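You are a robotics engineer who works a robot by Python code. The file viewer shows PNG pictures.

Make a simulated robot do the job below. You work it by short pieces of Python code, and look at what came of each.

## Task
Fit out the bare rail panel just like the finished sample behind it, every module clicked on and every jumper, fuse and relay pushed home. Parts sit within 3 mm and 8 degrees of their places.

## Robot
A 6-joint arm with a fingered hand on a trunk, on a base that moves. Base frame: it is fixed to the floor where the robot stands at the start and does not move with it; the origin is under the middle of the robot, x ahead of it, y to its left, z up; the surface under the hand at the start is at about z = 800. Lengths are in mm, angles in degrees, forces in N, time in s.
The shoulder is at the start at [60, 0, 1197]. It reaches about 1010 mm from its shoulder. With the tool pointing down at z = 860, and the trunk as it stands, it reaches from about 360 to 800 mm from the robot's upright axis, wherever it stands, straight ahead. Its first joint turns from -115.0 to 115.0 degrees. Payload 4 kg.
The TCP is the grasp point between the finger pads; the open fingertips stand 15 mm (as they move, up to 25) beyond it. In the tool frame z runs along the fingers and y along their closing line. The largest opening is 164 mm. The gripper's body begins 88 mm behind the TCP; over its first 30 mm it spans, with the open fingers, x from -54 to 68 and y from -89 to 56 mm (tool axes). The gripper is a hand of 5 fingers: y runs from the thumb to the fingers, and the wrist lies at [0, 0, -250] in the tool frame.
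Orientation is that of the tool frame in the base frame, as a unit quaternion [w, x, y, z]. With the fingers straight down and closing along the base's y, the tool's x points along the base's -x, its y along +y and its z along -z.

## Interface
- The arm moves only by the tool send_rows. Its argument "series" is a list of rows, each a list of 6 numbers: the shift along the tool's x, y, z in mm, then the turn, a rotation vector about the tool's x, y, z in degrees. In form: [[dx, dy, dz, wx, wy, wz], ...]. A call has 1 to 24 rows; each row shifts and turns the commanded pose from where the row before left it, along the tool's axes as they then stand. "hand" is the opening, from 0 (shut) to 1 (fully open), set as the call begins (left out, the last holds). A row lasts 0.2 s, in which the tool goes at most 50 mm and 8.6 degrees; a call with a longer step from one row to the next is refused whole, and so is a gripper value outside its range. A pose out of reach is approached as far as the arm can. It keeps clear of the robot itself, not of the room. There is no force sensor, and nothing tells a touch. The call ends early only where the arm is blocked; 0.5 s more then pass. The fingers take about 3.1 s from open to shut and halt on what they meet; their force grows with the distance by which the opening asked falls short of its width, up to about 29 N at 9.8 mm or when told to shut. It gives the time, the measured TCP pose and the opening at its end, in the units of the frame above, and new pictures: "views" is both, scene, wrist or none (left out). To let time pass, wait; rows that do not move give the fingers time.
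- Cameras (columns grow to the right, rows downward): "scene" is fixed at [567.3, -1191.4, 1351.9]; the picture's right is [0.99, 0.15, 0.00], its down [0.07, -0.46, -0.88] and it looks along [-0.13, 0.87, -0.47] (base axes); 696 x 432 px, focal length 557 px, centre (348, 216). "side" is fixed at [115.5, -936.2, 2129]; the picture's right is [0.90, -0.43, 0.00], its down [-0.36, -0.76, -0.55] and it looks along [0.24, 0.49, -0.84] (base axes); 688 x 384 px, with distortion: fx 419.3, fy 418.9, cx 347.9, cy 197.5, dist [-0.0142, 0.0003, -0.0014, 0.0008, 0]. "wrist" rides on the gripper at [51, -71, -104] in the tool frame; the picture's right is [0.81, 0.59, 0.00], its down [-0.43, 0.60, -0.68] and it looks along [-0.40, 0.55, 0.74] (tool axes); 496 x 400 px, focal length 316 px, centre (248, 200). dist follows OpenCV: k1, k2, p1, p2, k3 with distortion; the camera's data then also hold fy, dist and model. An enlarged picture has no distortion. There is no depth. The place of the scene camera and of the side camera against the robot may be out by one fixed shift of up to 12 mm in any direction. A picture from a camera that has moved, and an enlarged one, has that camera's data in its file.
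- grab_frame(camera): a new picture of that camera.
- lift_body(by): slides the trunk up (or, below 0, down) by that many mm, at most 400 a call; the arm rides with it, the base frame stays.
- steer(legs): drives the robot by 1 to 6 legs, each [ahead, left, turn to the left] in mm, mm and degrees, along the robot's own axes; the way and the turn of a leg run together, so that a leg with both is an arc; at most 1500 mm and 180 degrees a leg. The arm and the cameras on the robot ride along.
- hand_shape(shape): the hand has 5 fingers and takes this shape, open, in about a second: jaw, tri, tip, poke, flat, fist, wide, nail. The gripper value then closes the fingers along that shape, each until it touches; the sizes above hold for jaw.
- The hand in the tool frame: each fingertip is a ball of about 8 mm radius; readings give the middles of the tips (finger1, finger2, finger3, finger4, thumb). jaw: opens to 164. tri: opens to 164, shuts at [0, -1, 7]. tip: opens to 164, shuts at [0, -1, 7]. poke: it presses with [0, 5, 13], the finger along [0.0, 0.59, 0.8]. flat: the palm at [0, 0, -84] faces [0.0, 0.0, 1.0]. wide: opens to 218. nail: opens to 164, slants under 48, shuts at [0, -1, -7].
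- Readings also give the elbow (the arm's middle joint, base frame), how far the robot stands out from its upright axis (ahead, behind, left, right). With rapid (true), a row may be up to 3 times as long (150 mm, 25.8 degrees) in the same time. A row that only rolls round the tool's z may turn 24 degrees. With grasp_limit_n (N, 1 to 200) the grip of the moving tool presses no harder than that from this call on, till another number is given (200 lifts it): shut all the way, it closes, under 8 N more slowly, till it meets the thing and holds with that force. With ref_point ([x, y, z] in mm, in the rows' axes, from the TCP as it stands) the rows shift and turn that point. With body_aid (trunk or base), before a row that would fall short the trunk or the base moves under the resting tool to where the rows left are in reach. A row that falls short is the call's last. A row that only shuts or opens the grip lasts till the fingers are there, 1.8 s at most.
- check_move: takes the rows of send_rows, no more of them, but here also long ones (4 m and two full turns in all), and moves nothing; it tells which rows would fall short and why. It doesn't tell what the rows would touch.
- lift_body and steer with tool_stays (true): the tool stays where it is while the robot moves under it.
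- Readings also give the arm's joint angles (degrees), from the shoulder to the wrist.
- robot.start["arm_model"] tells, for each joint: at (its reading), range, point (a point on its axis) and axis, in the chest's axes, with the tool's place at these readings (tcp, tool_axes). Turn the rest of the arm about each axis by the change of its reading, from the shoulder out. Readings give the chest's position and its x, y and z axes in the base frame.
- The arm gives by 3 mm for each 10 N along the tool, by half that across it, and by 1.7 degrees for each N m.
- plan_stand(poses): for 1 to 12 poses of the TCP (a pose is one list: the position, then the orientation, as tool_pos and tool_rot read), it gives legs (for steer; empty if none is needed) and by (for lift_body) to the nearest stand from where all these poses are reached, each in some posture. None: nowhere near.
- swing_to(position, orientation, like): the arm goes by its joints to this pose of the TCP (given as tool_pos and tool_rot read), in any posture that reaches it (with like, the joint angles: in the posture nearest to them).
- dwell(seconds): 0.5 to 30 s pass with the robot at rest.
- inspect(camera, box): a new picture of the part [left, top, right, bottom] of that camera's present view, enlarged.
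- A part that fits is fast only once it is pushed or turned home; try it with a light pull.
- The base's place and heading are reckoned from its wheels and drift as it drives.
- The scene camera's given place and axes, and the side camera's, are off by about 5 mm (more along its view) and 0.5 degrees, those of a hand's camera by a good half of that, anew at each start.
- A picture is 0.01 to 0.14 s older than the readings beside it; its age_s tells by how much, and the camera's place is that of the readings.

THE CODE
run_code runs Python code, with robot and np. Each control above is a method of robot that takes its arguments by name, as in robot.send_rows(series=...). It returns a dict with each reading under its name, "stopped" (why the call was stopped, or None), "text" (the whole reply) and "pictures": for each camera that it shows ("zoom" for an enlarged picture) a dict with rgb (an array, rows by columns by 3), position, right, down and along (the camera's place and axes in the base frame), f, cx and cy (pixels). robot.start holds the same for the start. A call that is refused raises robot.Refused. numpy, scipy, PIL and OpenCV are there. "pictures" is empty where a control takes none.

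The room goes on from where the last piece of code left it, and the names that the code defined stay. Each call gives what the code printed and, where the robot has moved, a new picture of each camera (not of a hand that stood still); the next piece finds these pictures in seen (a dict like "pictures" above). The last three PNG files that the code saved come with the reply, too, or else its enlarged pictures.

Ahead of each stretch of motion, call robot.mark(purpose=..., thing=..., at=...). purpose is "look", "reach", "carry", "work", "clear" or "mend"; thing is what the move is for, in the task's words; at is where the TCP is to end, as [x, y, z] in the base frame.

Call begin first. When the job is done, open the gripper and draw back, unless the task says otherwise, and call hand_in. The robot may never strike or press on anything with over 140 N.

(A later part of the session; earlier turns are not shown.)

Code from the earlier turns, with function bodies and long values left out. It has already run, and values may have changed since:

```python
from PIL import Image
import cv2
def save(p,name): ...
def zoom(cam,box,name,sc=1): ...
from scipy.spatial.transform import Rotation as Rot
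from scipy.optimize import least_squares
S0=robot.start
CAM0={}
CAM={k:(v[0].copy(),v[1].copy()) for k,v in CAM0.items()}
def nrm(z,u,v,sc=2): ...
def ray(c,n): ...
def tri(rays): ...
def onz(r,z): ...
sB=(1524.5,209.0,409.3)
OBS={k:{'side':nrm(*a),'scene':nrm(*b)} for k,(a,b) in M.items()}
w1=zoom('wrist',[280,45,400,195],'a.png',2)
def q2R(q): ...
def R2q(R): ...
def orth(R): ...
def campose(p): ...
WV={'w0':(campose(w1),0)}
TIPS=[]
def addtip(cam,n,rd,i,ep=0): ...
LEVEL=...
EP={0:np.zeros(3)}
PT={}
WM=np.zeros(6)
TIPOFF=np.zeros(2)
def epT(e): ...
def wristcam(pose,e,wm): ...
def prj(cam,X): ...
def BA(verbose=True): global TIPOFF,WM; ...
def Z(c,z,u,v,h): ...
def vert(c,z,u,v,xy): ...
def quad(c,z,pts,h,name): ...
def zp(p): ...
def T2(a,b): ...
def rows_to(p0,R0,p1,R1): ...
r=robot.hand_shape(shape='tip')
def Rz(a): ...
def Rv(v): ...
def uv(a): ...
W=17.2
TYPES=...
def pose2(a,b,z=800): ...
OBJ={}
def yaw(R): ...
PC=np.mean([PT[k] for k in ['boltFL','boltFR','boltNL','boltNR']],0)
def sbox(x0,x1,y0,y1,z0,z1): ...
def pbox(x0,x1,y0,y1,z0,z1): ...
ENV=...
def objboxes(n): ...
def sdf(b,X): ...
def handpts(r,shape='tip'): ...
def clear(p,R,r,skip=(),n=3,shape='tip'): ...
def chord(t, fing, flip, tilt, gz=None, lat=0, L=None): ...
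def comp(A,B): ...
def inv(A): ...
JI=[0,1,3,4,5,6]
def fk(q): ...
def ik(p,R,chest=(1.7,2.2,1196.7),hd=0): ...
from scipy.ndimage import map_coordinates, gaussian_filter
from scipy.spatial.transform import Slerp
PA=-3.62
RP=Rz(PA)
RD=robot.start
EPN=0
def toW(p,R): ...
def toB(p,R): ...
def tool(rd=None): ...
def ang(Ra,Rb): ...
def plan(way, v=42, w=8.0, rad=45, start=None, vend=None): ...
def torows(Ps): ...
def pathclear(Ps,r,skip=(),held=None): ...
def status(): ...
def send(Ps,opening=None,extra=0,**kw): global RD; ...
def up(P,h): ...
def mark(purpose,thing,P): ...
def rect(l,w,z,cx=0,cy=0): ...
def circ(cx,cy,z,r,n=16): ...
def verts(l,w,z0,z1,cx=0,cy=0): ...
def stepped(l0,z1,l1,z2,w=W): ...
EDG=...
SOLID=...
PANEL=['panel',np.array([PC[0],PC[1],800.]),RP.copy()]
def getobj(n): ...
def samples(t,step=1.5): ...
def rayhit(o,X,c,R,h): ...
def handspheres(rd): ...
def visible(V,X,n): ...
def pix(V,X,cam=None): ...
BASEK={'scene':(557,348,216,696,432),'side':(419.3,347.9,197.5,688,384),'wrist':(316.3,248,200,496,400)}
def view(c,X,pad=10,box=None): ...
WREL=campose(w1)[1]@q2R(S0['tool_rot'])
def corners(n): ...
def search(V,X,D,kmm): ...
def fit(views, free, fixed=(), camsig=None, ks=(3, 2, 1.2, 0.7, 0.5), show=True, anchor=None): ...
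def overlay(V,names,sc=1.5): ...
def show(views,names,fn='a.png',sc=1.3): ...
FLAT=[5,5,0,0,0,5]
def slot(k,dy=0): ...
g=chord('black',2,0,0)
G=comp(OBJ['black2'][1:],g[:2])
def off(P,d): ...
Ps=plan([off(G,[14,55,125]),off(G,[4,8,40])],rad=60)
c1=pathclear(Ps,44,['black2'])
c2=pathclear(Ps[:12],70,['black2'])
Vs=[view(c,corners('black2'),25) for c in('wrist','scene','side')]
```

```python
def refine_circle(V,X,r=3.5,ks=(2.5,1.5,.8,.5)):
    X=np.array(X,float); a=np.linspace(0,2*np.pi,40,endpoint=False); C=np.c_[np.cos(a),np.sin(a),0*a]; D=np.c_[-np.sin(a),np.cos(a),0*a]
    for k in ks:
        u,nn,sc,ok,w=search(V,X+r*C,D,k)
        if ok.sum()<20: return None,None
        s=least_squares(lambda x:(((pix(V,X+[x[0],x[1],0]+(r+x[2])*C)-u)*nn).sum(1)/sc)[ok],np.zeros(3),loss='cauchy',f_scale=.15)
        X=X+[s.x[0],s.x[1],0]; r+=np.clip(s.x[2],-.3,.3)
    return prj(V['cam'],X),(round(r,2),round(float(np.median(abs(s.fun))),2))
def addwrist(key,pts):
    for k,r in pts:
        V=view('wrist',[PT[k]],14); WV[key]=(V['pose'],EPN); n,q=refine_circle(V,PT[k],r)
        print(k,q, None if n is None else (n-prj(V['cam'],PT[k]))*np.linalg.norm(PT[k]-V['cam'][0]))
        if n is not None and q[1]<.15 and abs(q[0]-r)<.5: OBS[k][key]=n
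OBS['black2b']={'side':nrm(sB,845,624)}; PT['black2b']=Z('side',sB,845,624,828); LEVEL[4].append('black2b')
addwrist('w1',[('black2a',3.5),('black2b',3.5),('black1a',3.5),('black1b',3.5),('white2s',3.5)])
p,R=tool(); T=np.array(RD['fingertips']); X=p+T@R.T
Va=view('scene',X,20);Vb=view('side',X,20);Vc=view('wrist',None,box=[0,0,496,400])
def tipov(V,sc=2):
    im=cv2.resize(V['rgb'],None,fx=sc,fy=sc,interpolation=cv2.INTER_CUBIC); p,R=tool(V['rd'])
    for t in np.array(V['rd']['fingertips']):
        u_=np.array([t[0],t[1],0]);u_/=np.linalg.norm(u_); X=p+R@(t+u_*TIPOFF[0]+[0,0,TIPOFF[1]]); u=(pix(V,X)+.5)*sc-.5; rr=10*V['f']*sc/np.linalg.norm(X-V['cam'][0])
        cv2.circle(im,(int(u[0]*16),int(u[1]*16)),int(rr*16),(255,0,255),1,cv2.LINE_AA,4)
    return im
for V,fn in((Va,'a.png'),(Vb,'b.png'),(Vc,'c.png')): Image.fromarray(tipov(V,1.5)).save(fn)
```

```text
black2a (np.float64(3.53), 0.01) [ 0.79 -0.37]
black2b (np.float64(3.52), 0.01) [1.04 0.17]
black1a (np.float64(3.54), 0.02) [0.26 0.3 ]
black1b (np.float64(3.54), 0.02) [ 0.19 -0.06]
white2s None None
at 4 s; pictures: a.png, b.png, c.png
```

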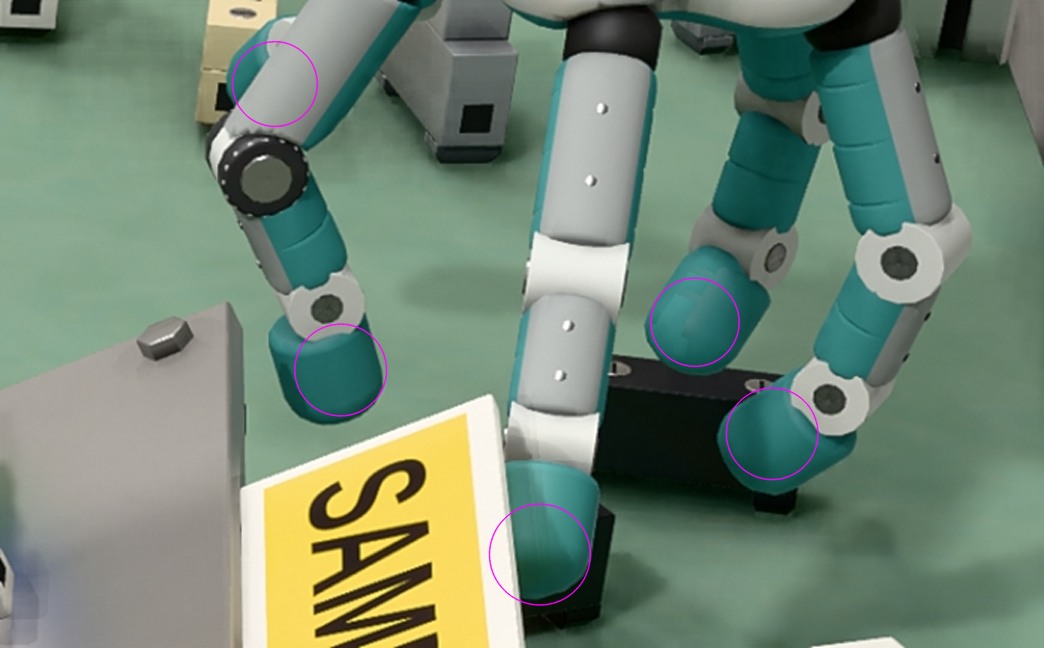

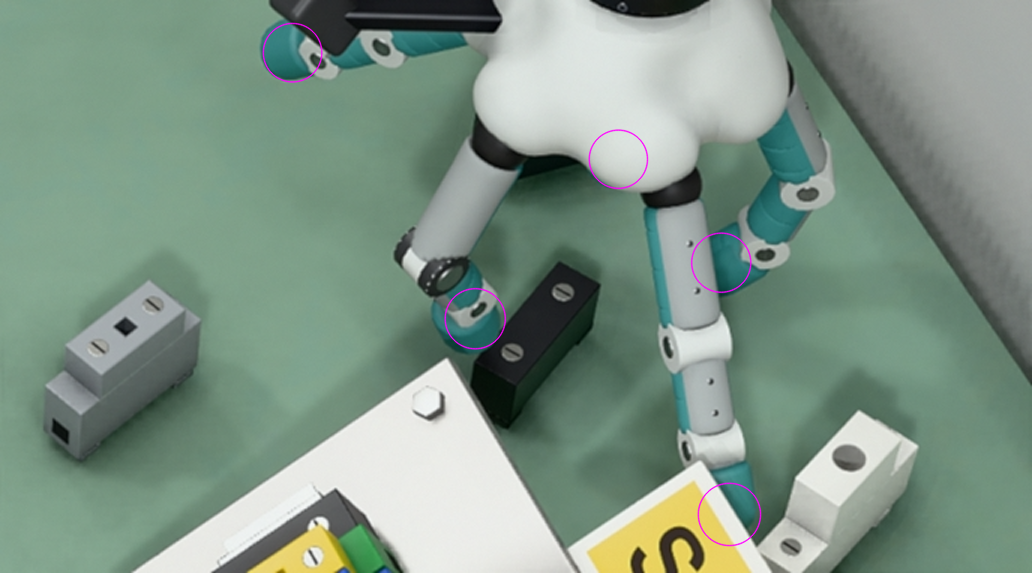

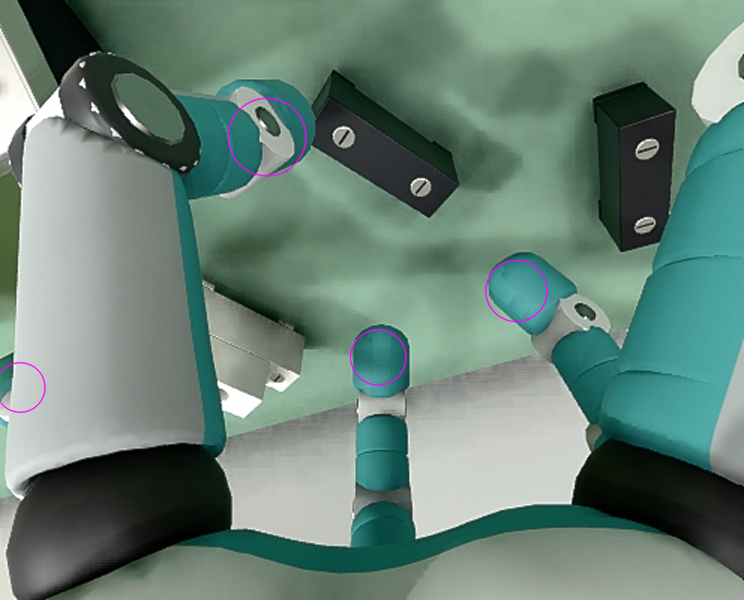

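```python
s=BA()
Vw=view('wrist',corners('black2'),15)
old=[OBJ['black2'][1].copy(),OBJ['black2'][2].copy()]
fit([Vw],{'black2':FLAT})
G=comp(OBJ['black2'][1:],g[:2])
Ps=plan([up(G,12),G],v=18,rad=10); print(pathclear(Ps,44,['black2']))
send(Ps)
Vw=view('wrist',corners('black2'),25); fit([Vw],{'black2':FLAT}); print('part in tool vs plan',comp(inv(tool()),OBJ['black2'][1:])[0],inv(g[:2])[0])
Image.fromarray(tipov(Vw,1.5)).save('a.png')
```

```text
cost 35.01022269029318 params [ 1.81 -2.64  0.37  0.1   0.05  0.32  0.35  0.95 -2.34 -0.41  0.12 -0.27  4.39 -3.24 -3.89 -2.91  2.93  0.46  0.46  0.04 -0.09  1.66 -1.86]
('grey3a', 'side') [0.51 2.27]
 resid [('wrist', 'black2', 114, 0.21)]
  black2 moved [ 0.73  1.28 -0.   -0.    0.    0.31] -> [ 760.33 -142.52  800.  ] [ 0.    0.   26.43]
[(10.7, 'spanel', 'thp', 3), (13.0, 'table', 'f2t', 5), (15.6, 'sign', 'f4', 1), (19.0, 'sstand', 'thp', 4)]
5 rows; err [-0.99  1.41 -1.9 ] [-0.24 -0.1  -0.32]
t 5.8 tool [ 764.4 -151.3  826.1] w 70.6 q [12.1, 75.1, 0.0, 45.4, -0.3, 59.3, -20.0] trunk 1196.7 stopped None
 tips r [43.61 44.14 44.1 ] z [7.2 7.1 6.2]
 resid [('wrist', 'black2', 119, 0.15)]
  black2 moved [ 1.78 -1.76 -0.   -0.    0.    0.52] -> [ 762.7  -143.31  800.  ] [ 0.    0.   26.95]
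part in tool vs plan [ 8.27 -0.58 26.06] [10.82 -3.51 28.  ]
at 6 s; pictures: scene, wrist, side, a.png
```

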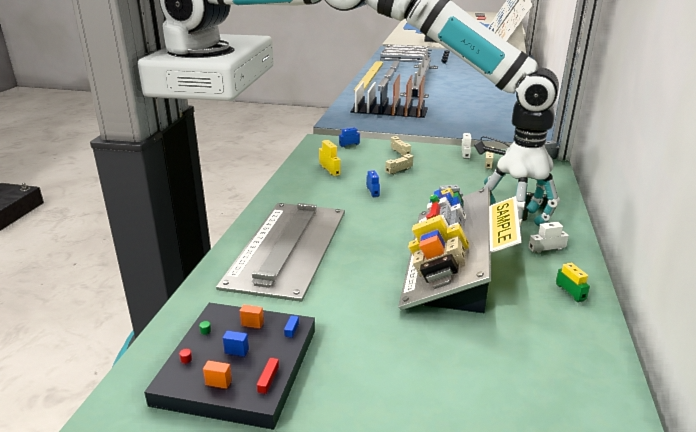

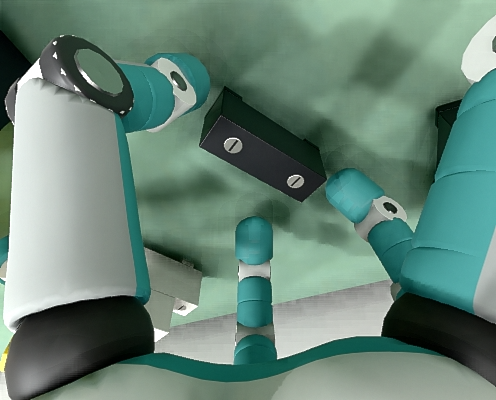

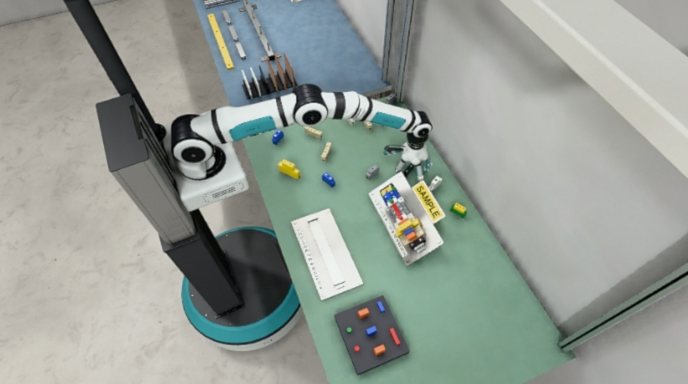

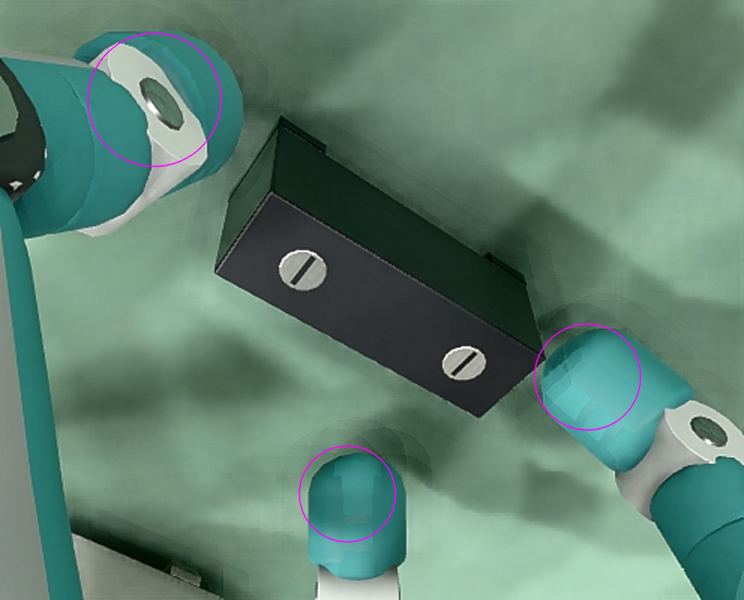

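```python
def fkrd(rd):
    q=np.array(rd['joint angles'])[JI]; p,R=fk(q); C=orth(np.array(rd['chest axes'])).T; return np.array(rd['chest position'])+C@p,C@R
for rd in (S0,Va['rd'],RD):
    p,R=fkrd(rd); print(rd['tool_pos'],p-rd['tool_pos'],np.degrees(Rot.from_matrix(R@q2R(rd['tool_rot']).T).as_rotvec()),rd['chest position'],rd['chest axes'],rd['robot x, y, heading'])
print(robot.check_move(series=[[0]*6])['text']); p,R=tool(); print(p+np.array(RD['fingertips'])@R.T)
Vf=view('wrist',None,box=[200,200,310,370]); Image.fromarray(tipov(Vf,2)).save('a.png'); print(zp(Vf))
Vg=view('wrist',None,box=[310,150,430,270]); Image.fromarray(tipov(Vg,2)).save('b.png'); print(zp(Vg))
Vh=view('side',p+np.array(RD['fingertips'])[[1,2,4]]@R.T,25); Image.fromarray(tipov(Vh,2)).save('c.png'); print(zp(Vh))
```

```text
[518.5, -18.0, 1045.8] [-0.65  0.1   1.06] [ 0.   -0.11 -0.  ] [1.7, 2.2, 1196.7] [[1.0, 0.0, -0.0012], [0.0, 1.0, -0.0008], [0.0012, 0.0008, 1.0]] [0.0, -3.4, 0.0]
[769.0, -149.7, 870.0] [-0.11 -0.38  0.53] [ 0.02 -0.02 -0.13] [3.6, -0.2, 1196.7] [[1.0, 0.0, -0.0024], [0.0, 1.0, -0.0003], [0.0024, 0.0003, 1.0]] [0.0, -3.4, 0.0]
[764.4, -151.3, 826.1] [ 1.  -1.6  1.2] [-0.02  0.04 -0.06] [3.7, -0.2, 1196.7] [[1.0, 0.0, -0.0025], [0.0, 1.0, -0.0002], [0.0025, 0.0002, 1.0]] [0.0, -3.4, 0.0]
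every row is in reach
fingertips at the last pose, as now bent (base frame): [[713.0, -44.0, 838.0], [796.0, -120.0, 820.0], [804.0, -171.0, 821.0], [746.0, -268.0, 839.0], [722.0, -157.0, 821.0]]
[[ 713.04  -44.74  836.07]
 [ 795.75 -121.    818.83]
 [ 803.34 -172.14  819.15]
 [ 744.34 -269.26  837.75]
 [ 720.77 -157.65  819.85]]
(744.3, 231.5, 0.0)
(1054.4, -158.7, 166.7)
(6166.8, -591.9, 610.3)
at 6 s; pictures: scene, wrist, side, a.png, b.png, c.png
```

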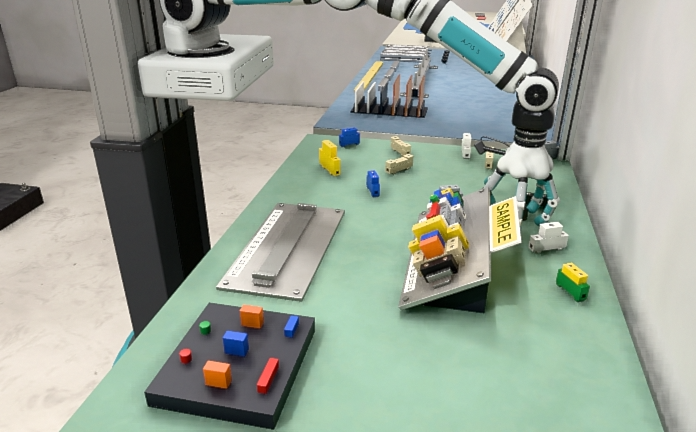

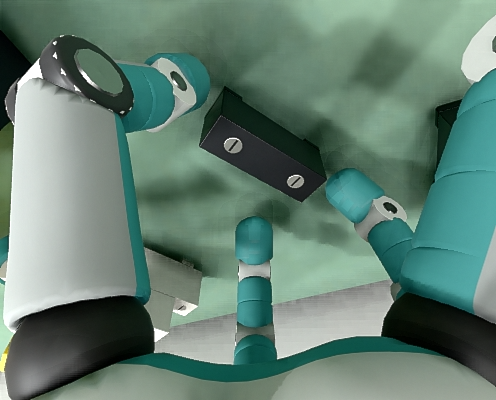

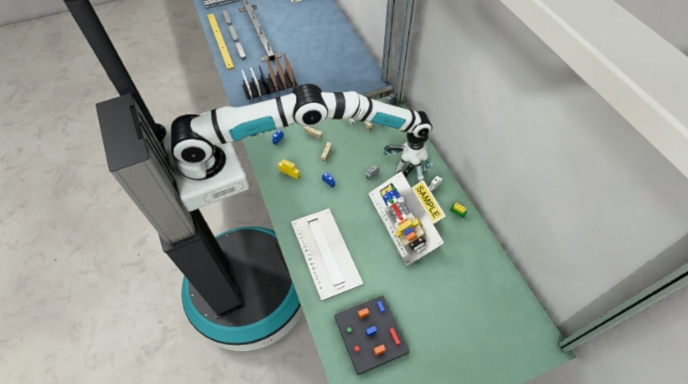

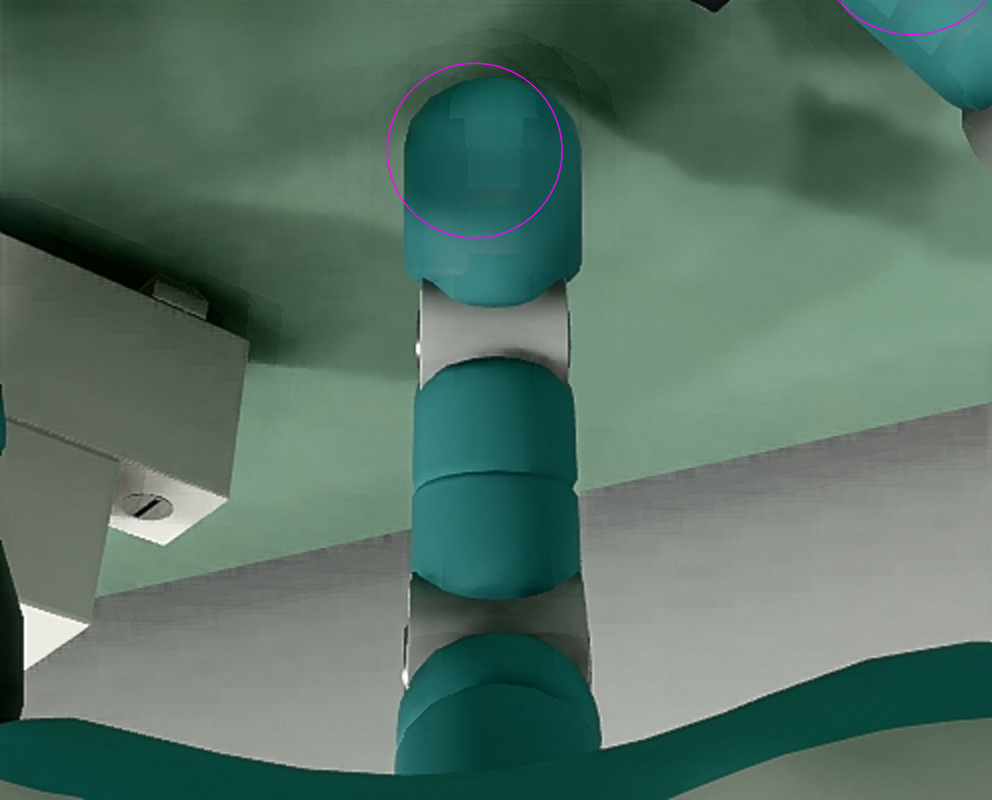

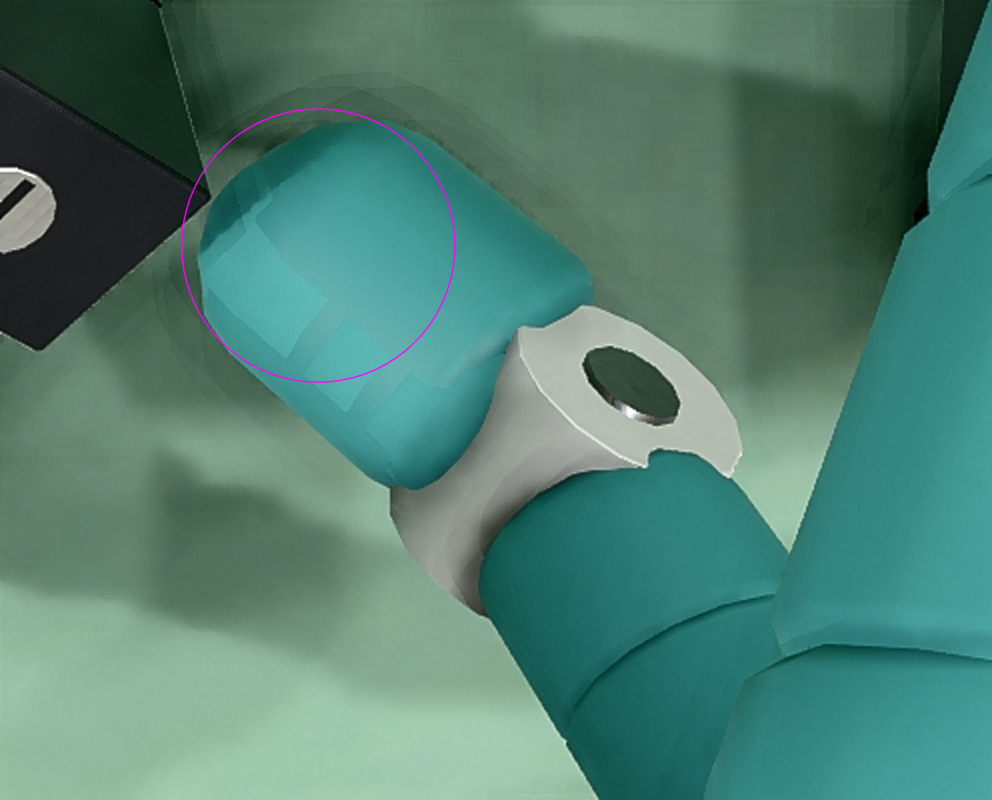

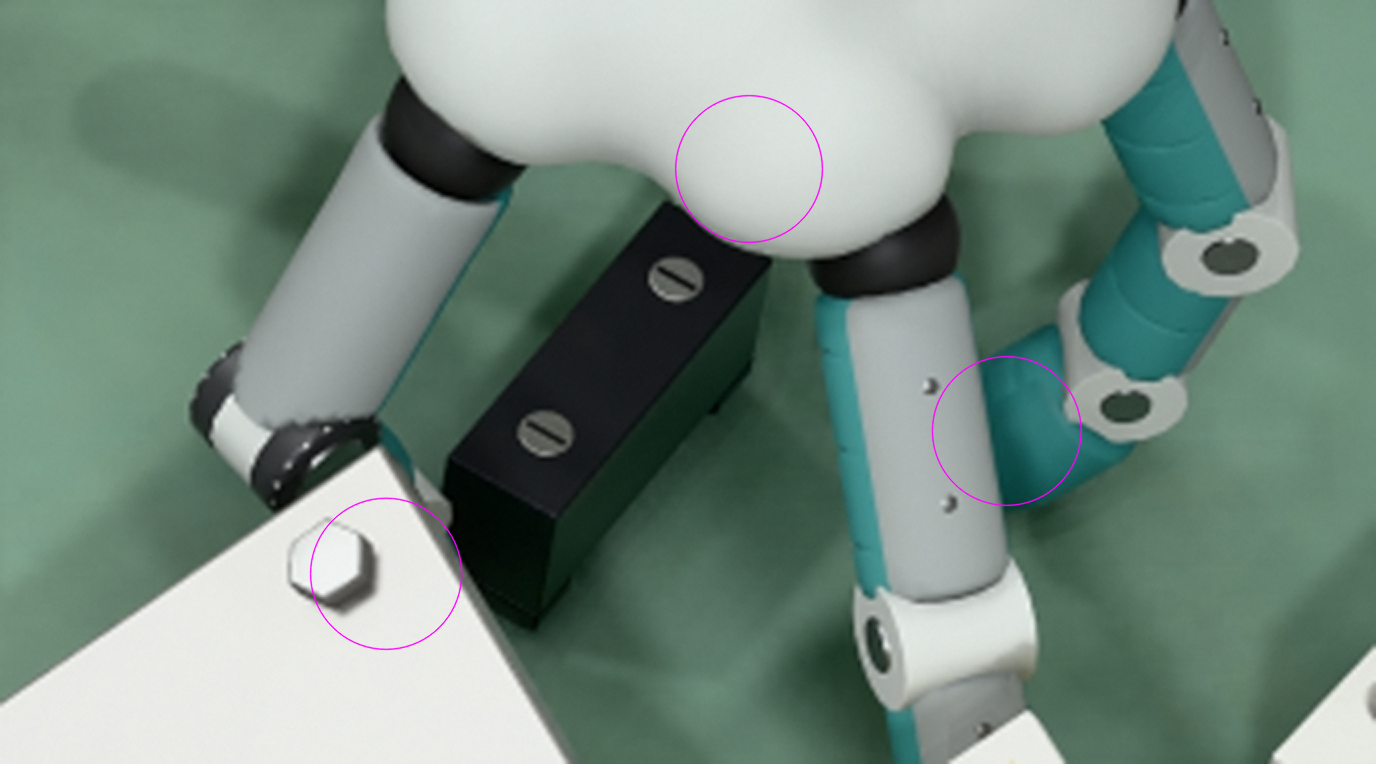

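```python
for rd,po in ((S0,WV['w0'][0]),(Va['rd'],WV['w1'][0]),(RD,Vf['pose'])):
    p,R=np.array(rd['tool_pos']),q2R(rd['tool_rot']); print(R.T@(po[0]-p), (po[1]@R).round(4).tolist()); p,R=fkrd(rd); print('  fk',R.T@(po[0]-p))
r_=robot.grab_frame(camera='wrist'); print(r_['text'], {k:v for k,v in r_['pictures']['wrist'].items() if k!='rgb'})
print(RD['fingertips'],Va['rd']['fingertips'])
```

```text
[  51.01  -71.4  -105.2 ] [[0.8092, 0.5875, 0.0006], [-0.4323, 0.5962, -0.6765], [-0.3978, 0.5472, 0.7364]]
  fk [  50.16  -71.5  -104.24]
[  52.66  -70.71 -103.3 ] [[0.8064, 0.5914, 0.0001], [-0.4345, 0.5926, -0.6782], [-0.4011, 0.5468, 0.7349]]
  fk [  52.89  -70.63 -102.78]
[  51.31  -67.55 -105.2 ] [[0.809, 0.5879, 0.0023], [-0.4315, 0.5966, -0.6767], [-0.3992, 0.5464, 0.7363]]
  fk [  52.94  -68.44 -103.98]
taken {'position': array([ 690.1, -109.6,  931. ]), 'right': array([ 0.47,  0.88, -0.01]), 'down': array([ 0.65, -0.34,  0.68]), 'along': array([ 0.6 , -0.32, -0.73]), 'f': 316.3, 'cx': 248.0, 'cy': 200.0, 'age_s': 0.042}
[[112.7, -35.8, -10.5], [25.6, 35.3, 7.2], [-26.1, 35.6, 7.1], [-114.0, -36.5, -11.2], [-0.1, -44.1, 6.2]] [[112.7, -35.8, -10.5], [25.6, 35.3, 7.2], [-26.1, 35.6, 7.1], [-114.0, -36.5, -11.2], [-0.1, -44.1, 6.2]]
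at 6 s; pictures: none, as the robot has not moved
```

```python
import re,ast,time
def cmdpose(n=8):
    # commanded pose, averaged from the fingertip places that check_move tells
    rng=np.random.default_rng(1); D=[]
    for i in range(n):
        row=list(rng.uniform(-120,120,3))+[0,0,(i%4)*90.-135]
        t=robot.check_move(series=[[float(a) for a in row]])['text']; X=np.array(ast.literal_eval(t[t.index('(base frame): ')+14:].split('\n')[0])); D.append((np.array(row),X))
    p0,R0=np.array(RD['tool_pos']),q2R(RD['tool_rot']); T0=np.array(RD['fingertips'])
    def f(x):
        R=Rv(x[3:6])@R0; T=T0+x[6:].reshape(5,3)
        return np.concatenate([((p0+x[:3]+(r[:3]+T@Rv(r[3:]).T)@R.T)-X).ravel()/.29 for r,X in D]+[x[6:]/.5])
    s=least_squares(f,np.zeros(21)); return (p0+s.x[:3],Rv(s.x[3:6])@R0),s.x,np.sqrt(np.mean(s.fun**2))
t0=time.time(); C,x,e=cmdpose(); print(C[0],x,e,time.time()-t0)
# dead reckoning backwards
print('last rows ended at (by reading)',Ps[-1][0],'began',Ps[0][0])
Dl=comp(inv(Ps[0]),Ps[-1]); C1=comp(C,inv(Dl)); print('commanded at hover',C1[0],'reading',Va['rd']['tool_pos'])
```

```text
[ 765.33 -150.8   827.54] [ 0.93  0.5   1.44  0.01  0.04  0.24  0.25 -0.08 -0.42  0.54 -0.22 -0.25  0.08 -0.48 -0.16  1.09  0.48  0.13  0.07  0.19  0.71] 0.821655399324736 1.8615586757659912
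last rows ended at (by reading) [ 765.39 -152.71  828.  ] began [ 769.  -149.7  870. ]
commanded at hover [ 768.91 -147.63  869.53] reading [769.0, -149.7, 870.0]
at 6 s; pictures: scene, wrist, side
```

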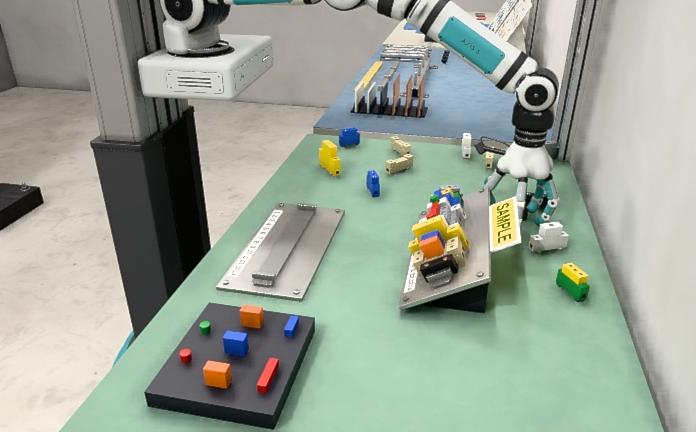

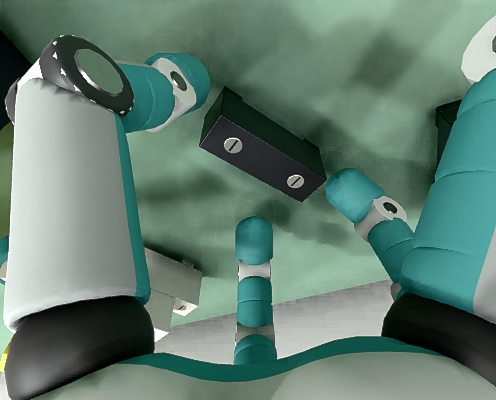

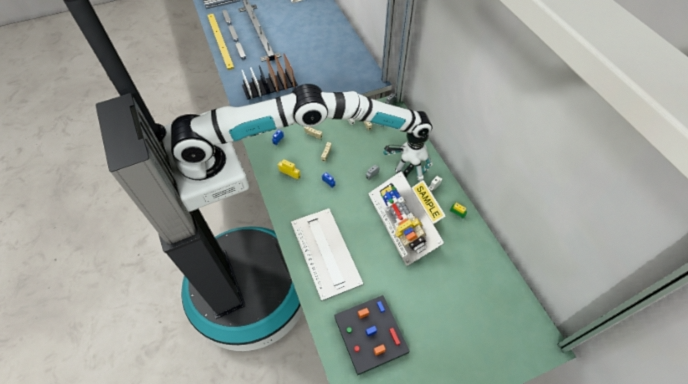

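```python
CMD=C
D1=comp(inv((np.array([518.1,-17.9,1045.9]),q2R([-0.001,0,1,0]))),off(comp((np.array([760.24,-144.,800]),Rz(26.12)),g[:2]),[4,8,40])); C0_=comp(C1,inv(D1)); print('start cmd',C0_[0])
WV={'w0':((np.array([518.1,-18.4,1046.4]),q2R([-0.001,0,1,0])),0),'w1':(C1,0)}
MP0=np.array([51.,-71,-104]); MR0=orth(np.array([[0.808,0.589,0.0],[-0.433,0.595,-0.677],[-0.399,0.547,0.736]])); WM=np.zeros(6)
def mount(wm): return MP0+wm[:3],Rv(wm[3:])@MR0
def wristcam(tp,e,wm,dv=np.zeros(6)):
    Re,te=epT(e); p=Re@tp[0]+te+dv[:3]; R=Rv(dv[3:])@Re@tp[1]; mp,mR=mount(wm); return p+R@mp,mR@R.T
def tool(rd=None):
    return toW(*(rd['cmd'] if rd is not None else CMD))
RD['cmd']=CMD
def view(c,X,pad=10,box=None):
    cam=wristcam(CMD,EP[EPN],WM) if c=='wrist' else CAM[c]
    f,cx,cy,w,h=BASEK[c]
    if box is None:
        X=np.asarray(X); u=prj(cam,X)*f+[cx,cy]; pd=pad*f/np.linalg.norm(X.mean(0)-cam[0])
        box=[max(0,u[:,0].min()-pd),max(0,u[:,1].min()-pd),min(w,u[:,0].max()+pd),min(h,u[:,1].max()+pd)]
    z=robot.inspect(camera=c,box=[int(round(b)) for b in box])['pictures']['zoom']
    V=dict(c=c,rgb=z['rgb'],f=z['f'],cx=z['cx'],cy=z['cy'],hand=handspheres(RD),rd=RD,ep=EPN,cam=cam,pose=CMD)
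    g=np.sqrt(z['rgb'].astype(float)/255); V['img']=np.stack([gaussian_filter(g[...,k],0.8) for k in range(3)])
    return V
def send(Ps,opening=None,extra=0,**kw):
    global RD,CMD
    rows=torows(Ps)+[[0]*6]*extra
    if opening is not None: kw['hand']=float(np.clip(opening/164,0,1))
    for i in range(0,len(rows),24):
        RD=robot.send_rows(series=rows[i:i+24],views='none',**kw)
        if RD['stopped'] or 'short' in RD['text']:
            print('!!!',RD['text']); CMD=cmdpose()[0]; RD['cmd']=CMD; status(); raise RuntimeError('stopped or short')
        for r in rows[i:i+24]: CMD=comp(CMD,(np.array(r[:3],float),Rv(r[3:])))
    RD['cmd']=CMD; print(len(rows),'rows;',end=' '); status()
def status():
    T=np.array(RD['fingertips']); print('t',RD['time'],'cmd',tool()[0],'meas-cmd',np.array(RD['tool_pos'])-CMD[0],np.degrees(Rot.from_matrix(q2R(RD['tool_rot'])@CMD[1].T).as_rotvec()),'w',RD['grip_width'],'tips r',np.hypot(T[:,0],T[:,1])[[1,2,4]],'z',T[[1,2,4],2],'q',[int(q) for q in np.array(RD['joint angles'])[JI]],'trunk',RD['chest position'][2])
TIPS=[(c,n,WV['w0'][0][0],tR,t,e) for c,n,tp,tR,t,e in TIPS]
FLINE=[(nrm((744.3,231.5,0.),493,200),170),(nrm((744.3,231.5,0.),495.5,500),150),(nrm((744.3,231.5,0.),498.5,740),125)]
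DV={}
def BA(verbose=True):
    global WM,TIPOFF
    names=[k for k,o in OBS.items() if len(o)>=2 or any(k in g for g in LEVEL)]; wk=list(WV)
    for k in wk: DV.setdefault(k,np.zeros(6))
    eps=[e for e in EP if e!=0]
    x0=np.concatenate([np.zeros(15),WM,TIPOFF]+[EP[e] for e in eps]+[DV[k] for k in wk]+[PT[k] for k in names])
    n1=23+3*len(eps); n0=n1+6*len(wk)
    def unpack(x):
        C={}
        for i,c in enumerate(['scene','side']): C[c]=(CAM0[c][0]+x[12:15]+x[6*i:6*i+3],Rv(x[6*i+3:6*i+6])@CAM0[c][1])
        E={0:np.zeros(3)}; E.update({e:x[23+3*j:26+3*j] for j,e in enumerate(eps)}); D=dict(zip(wk,x[n1:n0].reshape(-1,6)))
        for k,(pose,e) in WV.items(): C[k]=wristcam(pose,E[e],x[15:21],D[k])
        return C,E,D,dict(zip(names,x[n0:].reshape(-1,3)))
    def res(x,lab=None):
        C,E,D,P=unpack(x); r=[]
        def add(l,v):
            r.append(np.atleast_1d(v))
            if lab is not None: lab.append((l,v))
        for i in range(2): add('prior',np.r_[x[6*i:6*i+3]/5,x[6*i+3:6*i+6]/.5])
        add('shift',x[12:15]/7); add('wm',np.r_[x[15:18]/2.5,x[18:21]/.35]); add('tipoff',(x[21:23]-[1,-2])/1.)
        for e in eps: add(('ep',e),E[e]/[20,20,2])
        for k in wk: add(('dv',k),D[k]/[.7,.7,.7,.15,.15,.15])
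        mp,mR=mount(x[15:21])
        for n,d in FLINE: add('fline',(mp+mR.T@np.r_[n,1]*d)@uv(36)/.2)
        for k in names:
            for c,n in OBS[k].items():
                d=np.linalg.norm(P[k]-C[c][0]); s=0.3 if c in('scene','side') else 0.05+d*0.0007
                add((k,c),(prj(C[c],P[k])-n)*d/s)
        for g_ in LEVEL:
            z=np.array([P[k][2] for k in g_ if k in P]); add(('lev',g_[0]),(z-z.mean())/.2)
        for a,b,l in DIST: add(('d',a),(np.linalg.norm(P[a]-P[b])-l)/.05)
        for c,n,tp,tR,t,e in TIPS:
            u=np.array([t[0],t[1],0]);u/=np.linalg.norm(u)
            Re,te=epT(E[e]); X=Re@(tp+tR@(t+u*x[21]+[0,0,x[22]]))+te
            add(('tip',c,e),(prj(C[c],X)-n)*np.linalg.norm(X-C[c][0])/1.)
        return np.concatenate(r)
    s=least_squares(res,x0,loss='soft_l1',f_scale=2,x_scale='jac',max_nfev=25)
    C,E,D,P=unpack(s.x); CAM.update(C); EP.update(E); DV.update(D); PT.update(P); WM=s.x[15:21].copy(); TIPOFF=s.x[21:23].copy()
    lab=[];res(s.x,lab)
    if verbose:
        print('cost',s.cost,'cams',s.x[:15],'mount',WM,'tipoff',TIPOFF,'EP',EP); print({k:v.round(2).tolist() for k,v in DV.items()})
        for l,v in lab:
            if np.abs(v).max()>2.2: print(l,v)
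    return s
DIST=[('black2a','black2b',32),('black1a','black1b',32),('beige2a','beige2b',60),('beige1a','beige1b',60),('beige3a','beige3b',60),('grey1a','grey1b',26),('grey2a','grey2b',26)]
s=BA(False)
addwrist('w2',[('black2a',3.5),('black2b',3.5)])
s=BA()
print({k:PT[k] for k in['black2a','black2b','tablec','boltFL','boltNR','lab1L','lab14L']})
OBJ['black2'][1:]=pose2(PT['black2a'],PT['black2b'])
Vw=view('wrist',corners('black2'),25); x=fit([Vw],{},['black2'],camsig=[2,2,2,.2,.2,.2])
print('part in part-frame of plan', comp(comp(g[:2],inv(off(tool(),x[:3]))),OBJ['black2'][1:])[0])
Image.fromarray(tipov(view('wrist',corners('black2'),25),1.5)).save('a.png')
```

```text
start cmd [ 517.41  -19.36 1046.96]
black2a (np.float64(3.62), 0.02) [-0.58  1.17]
black2b (np.float64(3.6), 0.01) [-0.72  1.3 ]
cost 39.386881489560864 cams [ 2.38 -2.73  0.71  0.13  0.12  0.36  0.06  1.6  -2.54 -0.36  0.1  -0.19  4.93 -2.1  -3.56] mount [-3.21  0.38 -2.17  0.41  0.11  0.08] tipoff [ 1.5  -1.76] EP {0: array([0., 0., 0.])}
{'w0': [0.18, 0.15, 0.03, 0.03, 0.04, 0.05], 'w1': [0.02, -0.88, 0.61, 0.0, -0.03, -0.02], 'w2': [-0.27, 0.48, -0.46, 0.0, -0.01, -0.02]}
('grey3a', 'side') [0.8  2.99]
('grey3b', 'side') [-0.54 -2.2 ]
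{'black2a': array([ 774.99, -136.08,  827.97]), 'black2b': array([ 746.54, -150.74,  828.03]), 'tablec': array([226.  , 308.12, 799.54]), 'boltFL': array([ 274.2 , -167.46,  811.35]), 'boltNR': array([ 379.44, -470.09,  811.49]), 'lab1L': array([ 265.48, -189.34,  807.89]), 'lab14L': array([ 249.95, -439.83,  807.89])}
 resid [('wrist', 'black2', 105, 0.08)]
  wrist cam corr [ 0.16 -0.18  0.07  0.01 -0.02 -0.04]
part in part-frame of plan [-0.86 -2.39  0.43]
at 6 s; pictures: a.png
```

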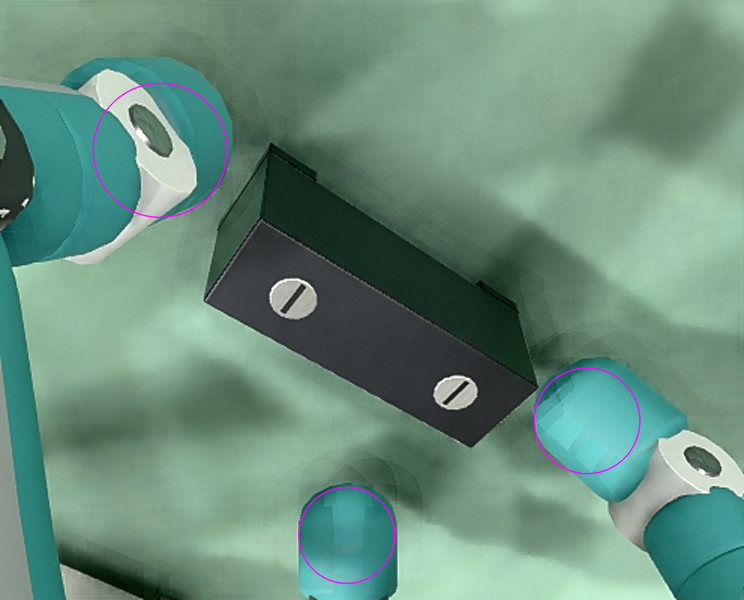

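```python
def shifted(x,P):  # the command that puts the true tool on P, given the camera's correction x
    return P[0]-x[-6:-3],Rv(-x[-3:])@P[1]
G=shifted(x,comp(OBJ['black2'][1:],g[:2])); G=off(G,OBJ['black2'][2]@[0,-0.5,0])
send(plan([G],v=3),opening=47,extra=3)
print(RD['fingertips'])
Vw=view('wrist',corners('black2'),25); x=fit([Vw],{'black2':[3,3,1,3,1,3]})
print('in hand',comp(comp(g[:2],inv(tool())),OBJ['black2'][1:])[0])
Vw['rgb']=overlay(Vw,['black2'],1); Image.fromarray(tipov(Vw,1.8)).save('a.png')
```

```text
6 rows; t 8.3 cmd [ 766.04 -153.79  827.93] meas-cmd [ 1.66 -0.41  1.27] [-0.32  0.12 -0.06] w 50.6 tips r [34.79 24.58 31.8 ] z [6.9 2.8 6.4] q [12, 75, 44, 0, 60, -21] trunk 1196.7
[[96.6, -30.4, 3.2], [19.8, 28.6, 6.9], [-15.1, 19.4, 2.8], [-93.5, -29.9, 2.8], [0.1, -31.8, 6.4]]
 resid [('wrist', 'black2', 49, 0.18)]
  black2 moved [-0.78  0.14 -0.22  0.54  0.   -1.85] -> [ 759.91 -143.47  799.78] [ 0.54  0.01 25.41]
in hand [-0.7   0.61 -0.15]
at 8 s; pictures: scene, wrist, side, a.png
```

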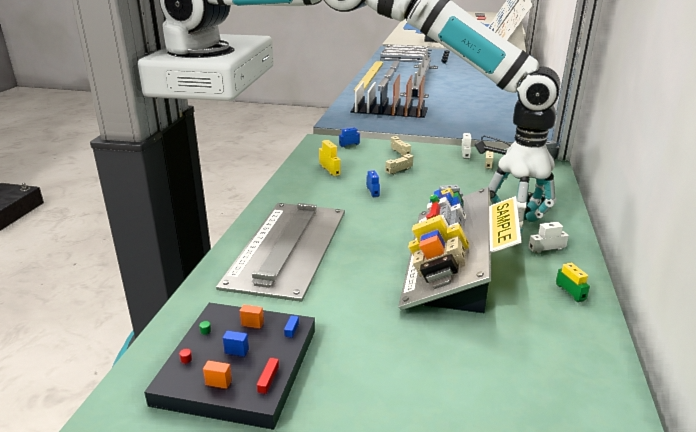

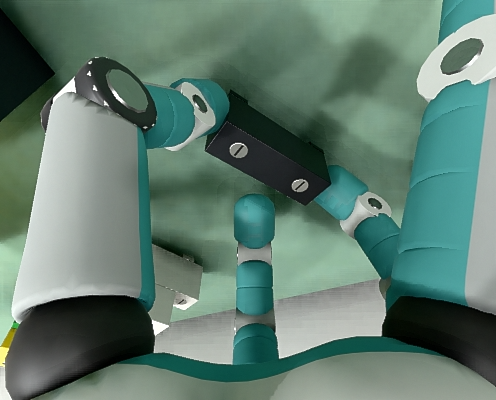

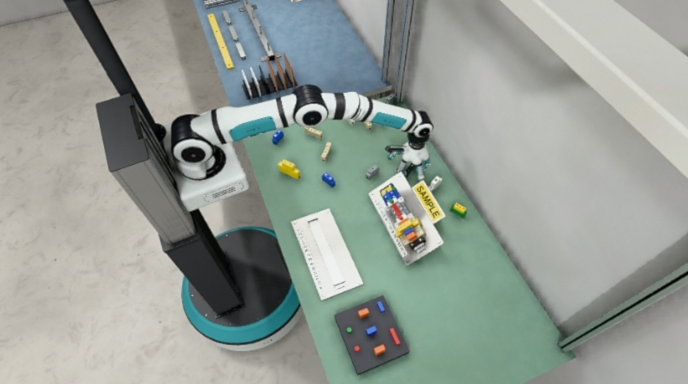

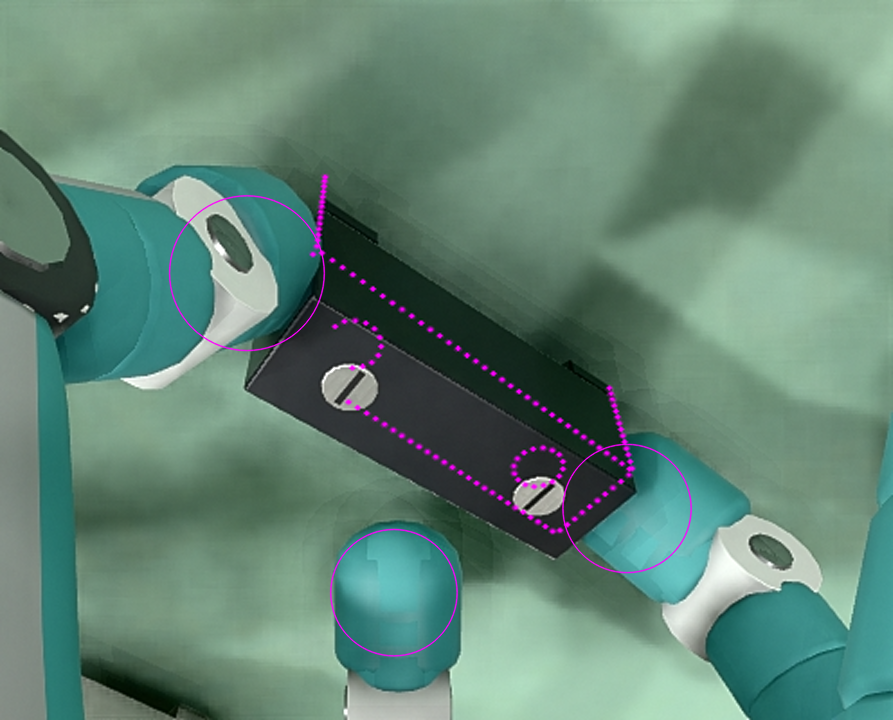

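```python
def coarse(views,n,sig,N=2500,rounds=((1.2,1),(.6,.35),(.35,.15))):
    t,p0,R0=getobj(n); P,D=samples(t,2.5); a=np.array([0,0,TYPES[t]['gz'] if n!='panel' else 8.]); rng=np.random.default_rng(0); best=np.zeros(6); sig=np.array(sig,float)
    ms=[visible(V,p0+P@R0.T,n) for V in views]
    for bl,k in rounds:
        xs=best+rng.normal(size=(N,6))*sig*k*.7; xs[0]=best; Rr=R0@Rot.from_rotvec(np.radians(xs[:,3:])).as_matrix(); pp=p0+(xs[:,:3]+a)@R0.T-Rr@a; sc=np.zeros(N)
        for V,m in zip(views,ms):
            if m.sum()<5: continue
            s=V['f']/np.linalg.norm(p0-V['cam'][0]); sg=max(.7,bl*s)
            I=np.stack([cv2.GaussianBlur(c,(0,0),sg) for c in V['img']]); gy,gx=np.gradient(I,axis=(1,2)); J=np.stack([(gx*gx).sum(0),(gx*gy).sum(0),(gy*gy).sum(0)])*sg*sg
            X=pp[:,None]+np.einsum('nij,kj->nki',Rr,P[m]); u=pix(V,X); tt=pix(V,X+.5*np.einsum('nij,kj->nki',Rr,D[m]))-u; tt/=np.linalg.norm(tt,axis=2,keepdims=True)+1e-9
            j=[map_coordinates(Jc,[u[...,1],u[...,0]],order=1,cval=0) for Jc in J]; nx,ny=-tt[...,1],tt[...,0]
            gn=np.sqrt(np.maximum(j[0]*nx*nx+2*j[1]*nx*ny+j[2]*ny*ny,0)); gt=np.sqrt(np.maximum(j[0]*ny*ny-2*j[1]*nx*ny+j[2]*nx*nx,0))
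            sc+=np.tanh(np.maximum(gn-gt,0)/.12).sum(1)
        sc-=.3*((xs/np.maximum(sig,1e-6))**2).sum(1); i=sc.argmax(); best=xs[i]
    getobj(n)[1],getobj(n)[2]=pp[i],Rr[i]; return best
def inhand(n,g):
    p,R=comp(comp(g[:2],inv(tool())),OBJ[n][1:]); a=np.array([0,0,TYPES[OBJ[n][0]]['gz']]); print('  in hand vs plan: shift',p+R@a-a,'turn',Rot.from_matrix(R).as_euler('xyz',degrees=True))
OBJ['black2'][1:]=pose2(PT['black2a'],PT['black2b'])
Vs=[view(c,corners('black2'),15) for c in('wrist','side','scene')]
print(coarse(Vs[:1],'black2',[4,4,1,6,1,5]))
fit(Vs[:1],{'black2':[3,3,1,6,2,3]},ks=(1.2,.7,.5)); inhand('black2',g); show(Vs,['black2'],'a.png',1)
```

```text
[ 2.6  -4.9  -0.07 -5.22  0.23  0.56]
 resid [('wrist', 'black2', 86, 0.07)]
  black2 moved [-0.1  -0.58  0.39 -5.36 -0.26  0.66] -> [ 767.29 -150.5   800.73] [-10.57   0.08  28.5 ]
  in hand vs plan: shift [ 2.57 -5.17  0.44] turn [-10.57   0.06   1.2 ]
at 8 s; pictures: a.png
```

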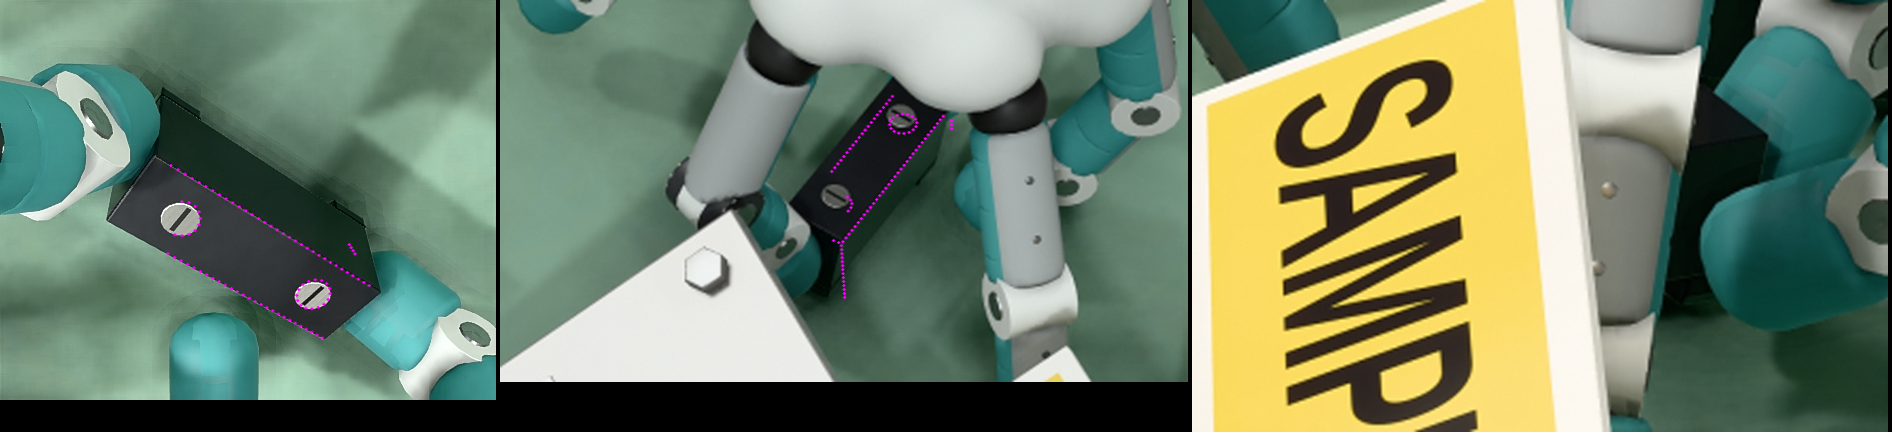

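```python
EDG['black']=rect(54,15,28)+verts(54,15,7,28)+circ(16,0,28.2,3.5)+circ(-16,0,28.2,3.5)+[((-18,s*7.5,7),(18,s*7.5,7)) for s in(-1,1)]
def tealmask(V):
    if 'teal' not in V:
        h=cv2.cvtColor(cv2.GaussianBlur(V['rgb'],(0,0),1),cv2.COLOR_RGB2HSV); m=((h[...,0]>82)&(h[...,0]<99)&(h[...,1]>95)&(h[...,2]>35)).astype(np.uint8)
        V['teal']=cv2.dilate(cv2.morphologyEx(m,cv2.MORPH_OPEN,np.ones((5,5),np.uint8)),np.ones((3,3),np.uint8))
    return V['teal']
def visible(V,X,n):
    o=V['cam'][0]; m=np.ones(len(X),bool)
    for k in list(OBJ)+['panel']:
        t,p,R=getobj(k)
        if k!='panel' and n!='panel' and np.linalg.norm(p-X.mean(0))>220: continue
        for c,h in SOLID[t]: m&=~rayhit(o,X,p+R@c,R,h-0.15 if k==n else h+[.3,.0,.3])
    for k in ['spanel','smods','sign','sstand']: m&=~rayhit(o,X,*ENV[k])
    C,Rr=V['hand']; d=X-o; l=np.linalg.norm(d,axis=1); d=d/l[:,None]; t=np.clip(d@(C-o).T,0,l[:,None]-12)
    dist=np.linalg.norm(o+d[:,None]*t[:,:,None]-C[None],axis=2); m&=~(dist<(Rr[None]-4 if V['c']=='wrist' else Rr[None]-1)).any(1)
    u=pix(V,X); m&=map_coordinates(tealmask(V),[u[:,1],u[:,0]],order=0,cval=1)==0
    return m
OBJ['black2'][1:]=pose2(PT['black2a'],PT['black2b'])
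print(coarse(Vs[:1],'black2',[4,4,1,6,1,5]))
fit(Vs[:1],{'black2':[3,3,1,6,2,3]},ks=(1.5,1,.7,.5)); inhand('black2',g); show(Vs,['black2'],'a.png',1)
```

```text
[ 1.77 -3.12  1.18  4.84  0.38  0.67]
 resid [('wrist', 'black2', 93, 0.05)]
  black2 moved [-0.19  0.61  0.1  -2.12  0.69 -0.01] -> [ 762.51 -144.23  801.36] [ 2.72  1.03 27.98]
  in hand vs plan: shift [ 1.64 -2.25  1.4 ] turn [2.72 1.01 0.68]
at 8 s; pictures: a.png
```

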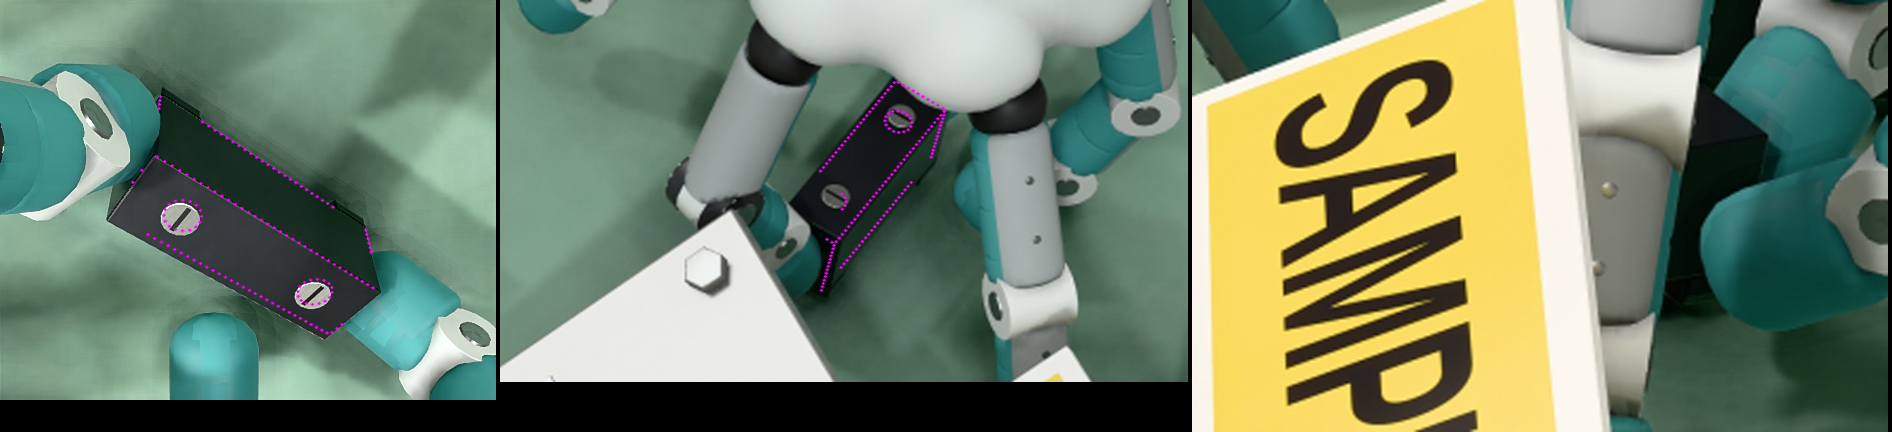

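```python
def rectify(V,p,R,ext=(70,30),s=14,grid=True):
    xs=(np.arange(int(ext[0]*s))+.5)/s-ext[0]/2; ys=ext[1]/2-(np.arange(int(ext[1]*s))+.5)/s; gx,gy=np.meshgrid(xs,ys)
    u=pix(V,p+np.stack([gx,gy,0*gx],-1)@R.T).astype(np.float32); im=cv2.remap(V['rgb'],u[...,0],u[...,1],cv2.INTER_CUBIC); im=(255*(im/255.)**.6).astype(np.uint8)
    if grid:
        for x in range(-100,101,5):
            for y in range(-100,101,5): cv2.drawMarker(im,(int((x+ext[0]/2)*s),int((ext[1]/2-y)*s)),(255,0,255) if x and y else (255,255,0),cv2.MARKER_CROSS,5)
    return im
p,R=pose2(PT['black2a'],PT['black2b'])
Vf2=Vs[0]
a=rectify(Vf2,p+[0,0,28],R)
Vb1=view('scene',corners('black1'),8); p1,R1=pose2(PT['black1a'],PT['black1b'])
Vb2=view('side',corners('black1'),8)
Image.fromarray(np.vstack([a,rectify(Vb2,p1+[0,0,28],R1)])).save('a.png')
```

```text
at 8 s; pictures: a.png
```

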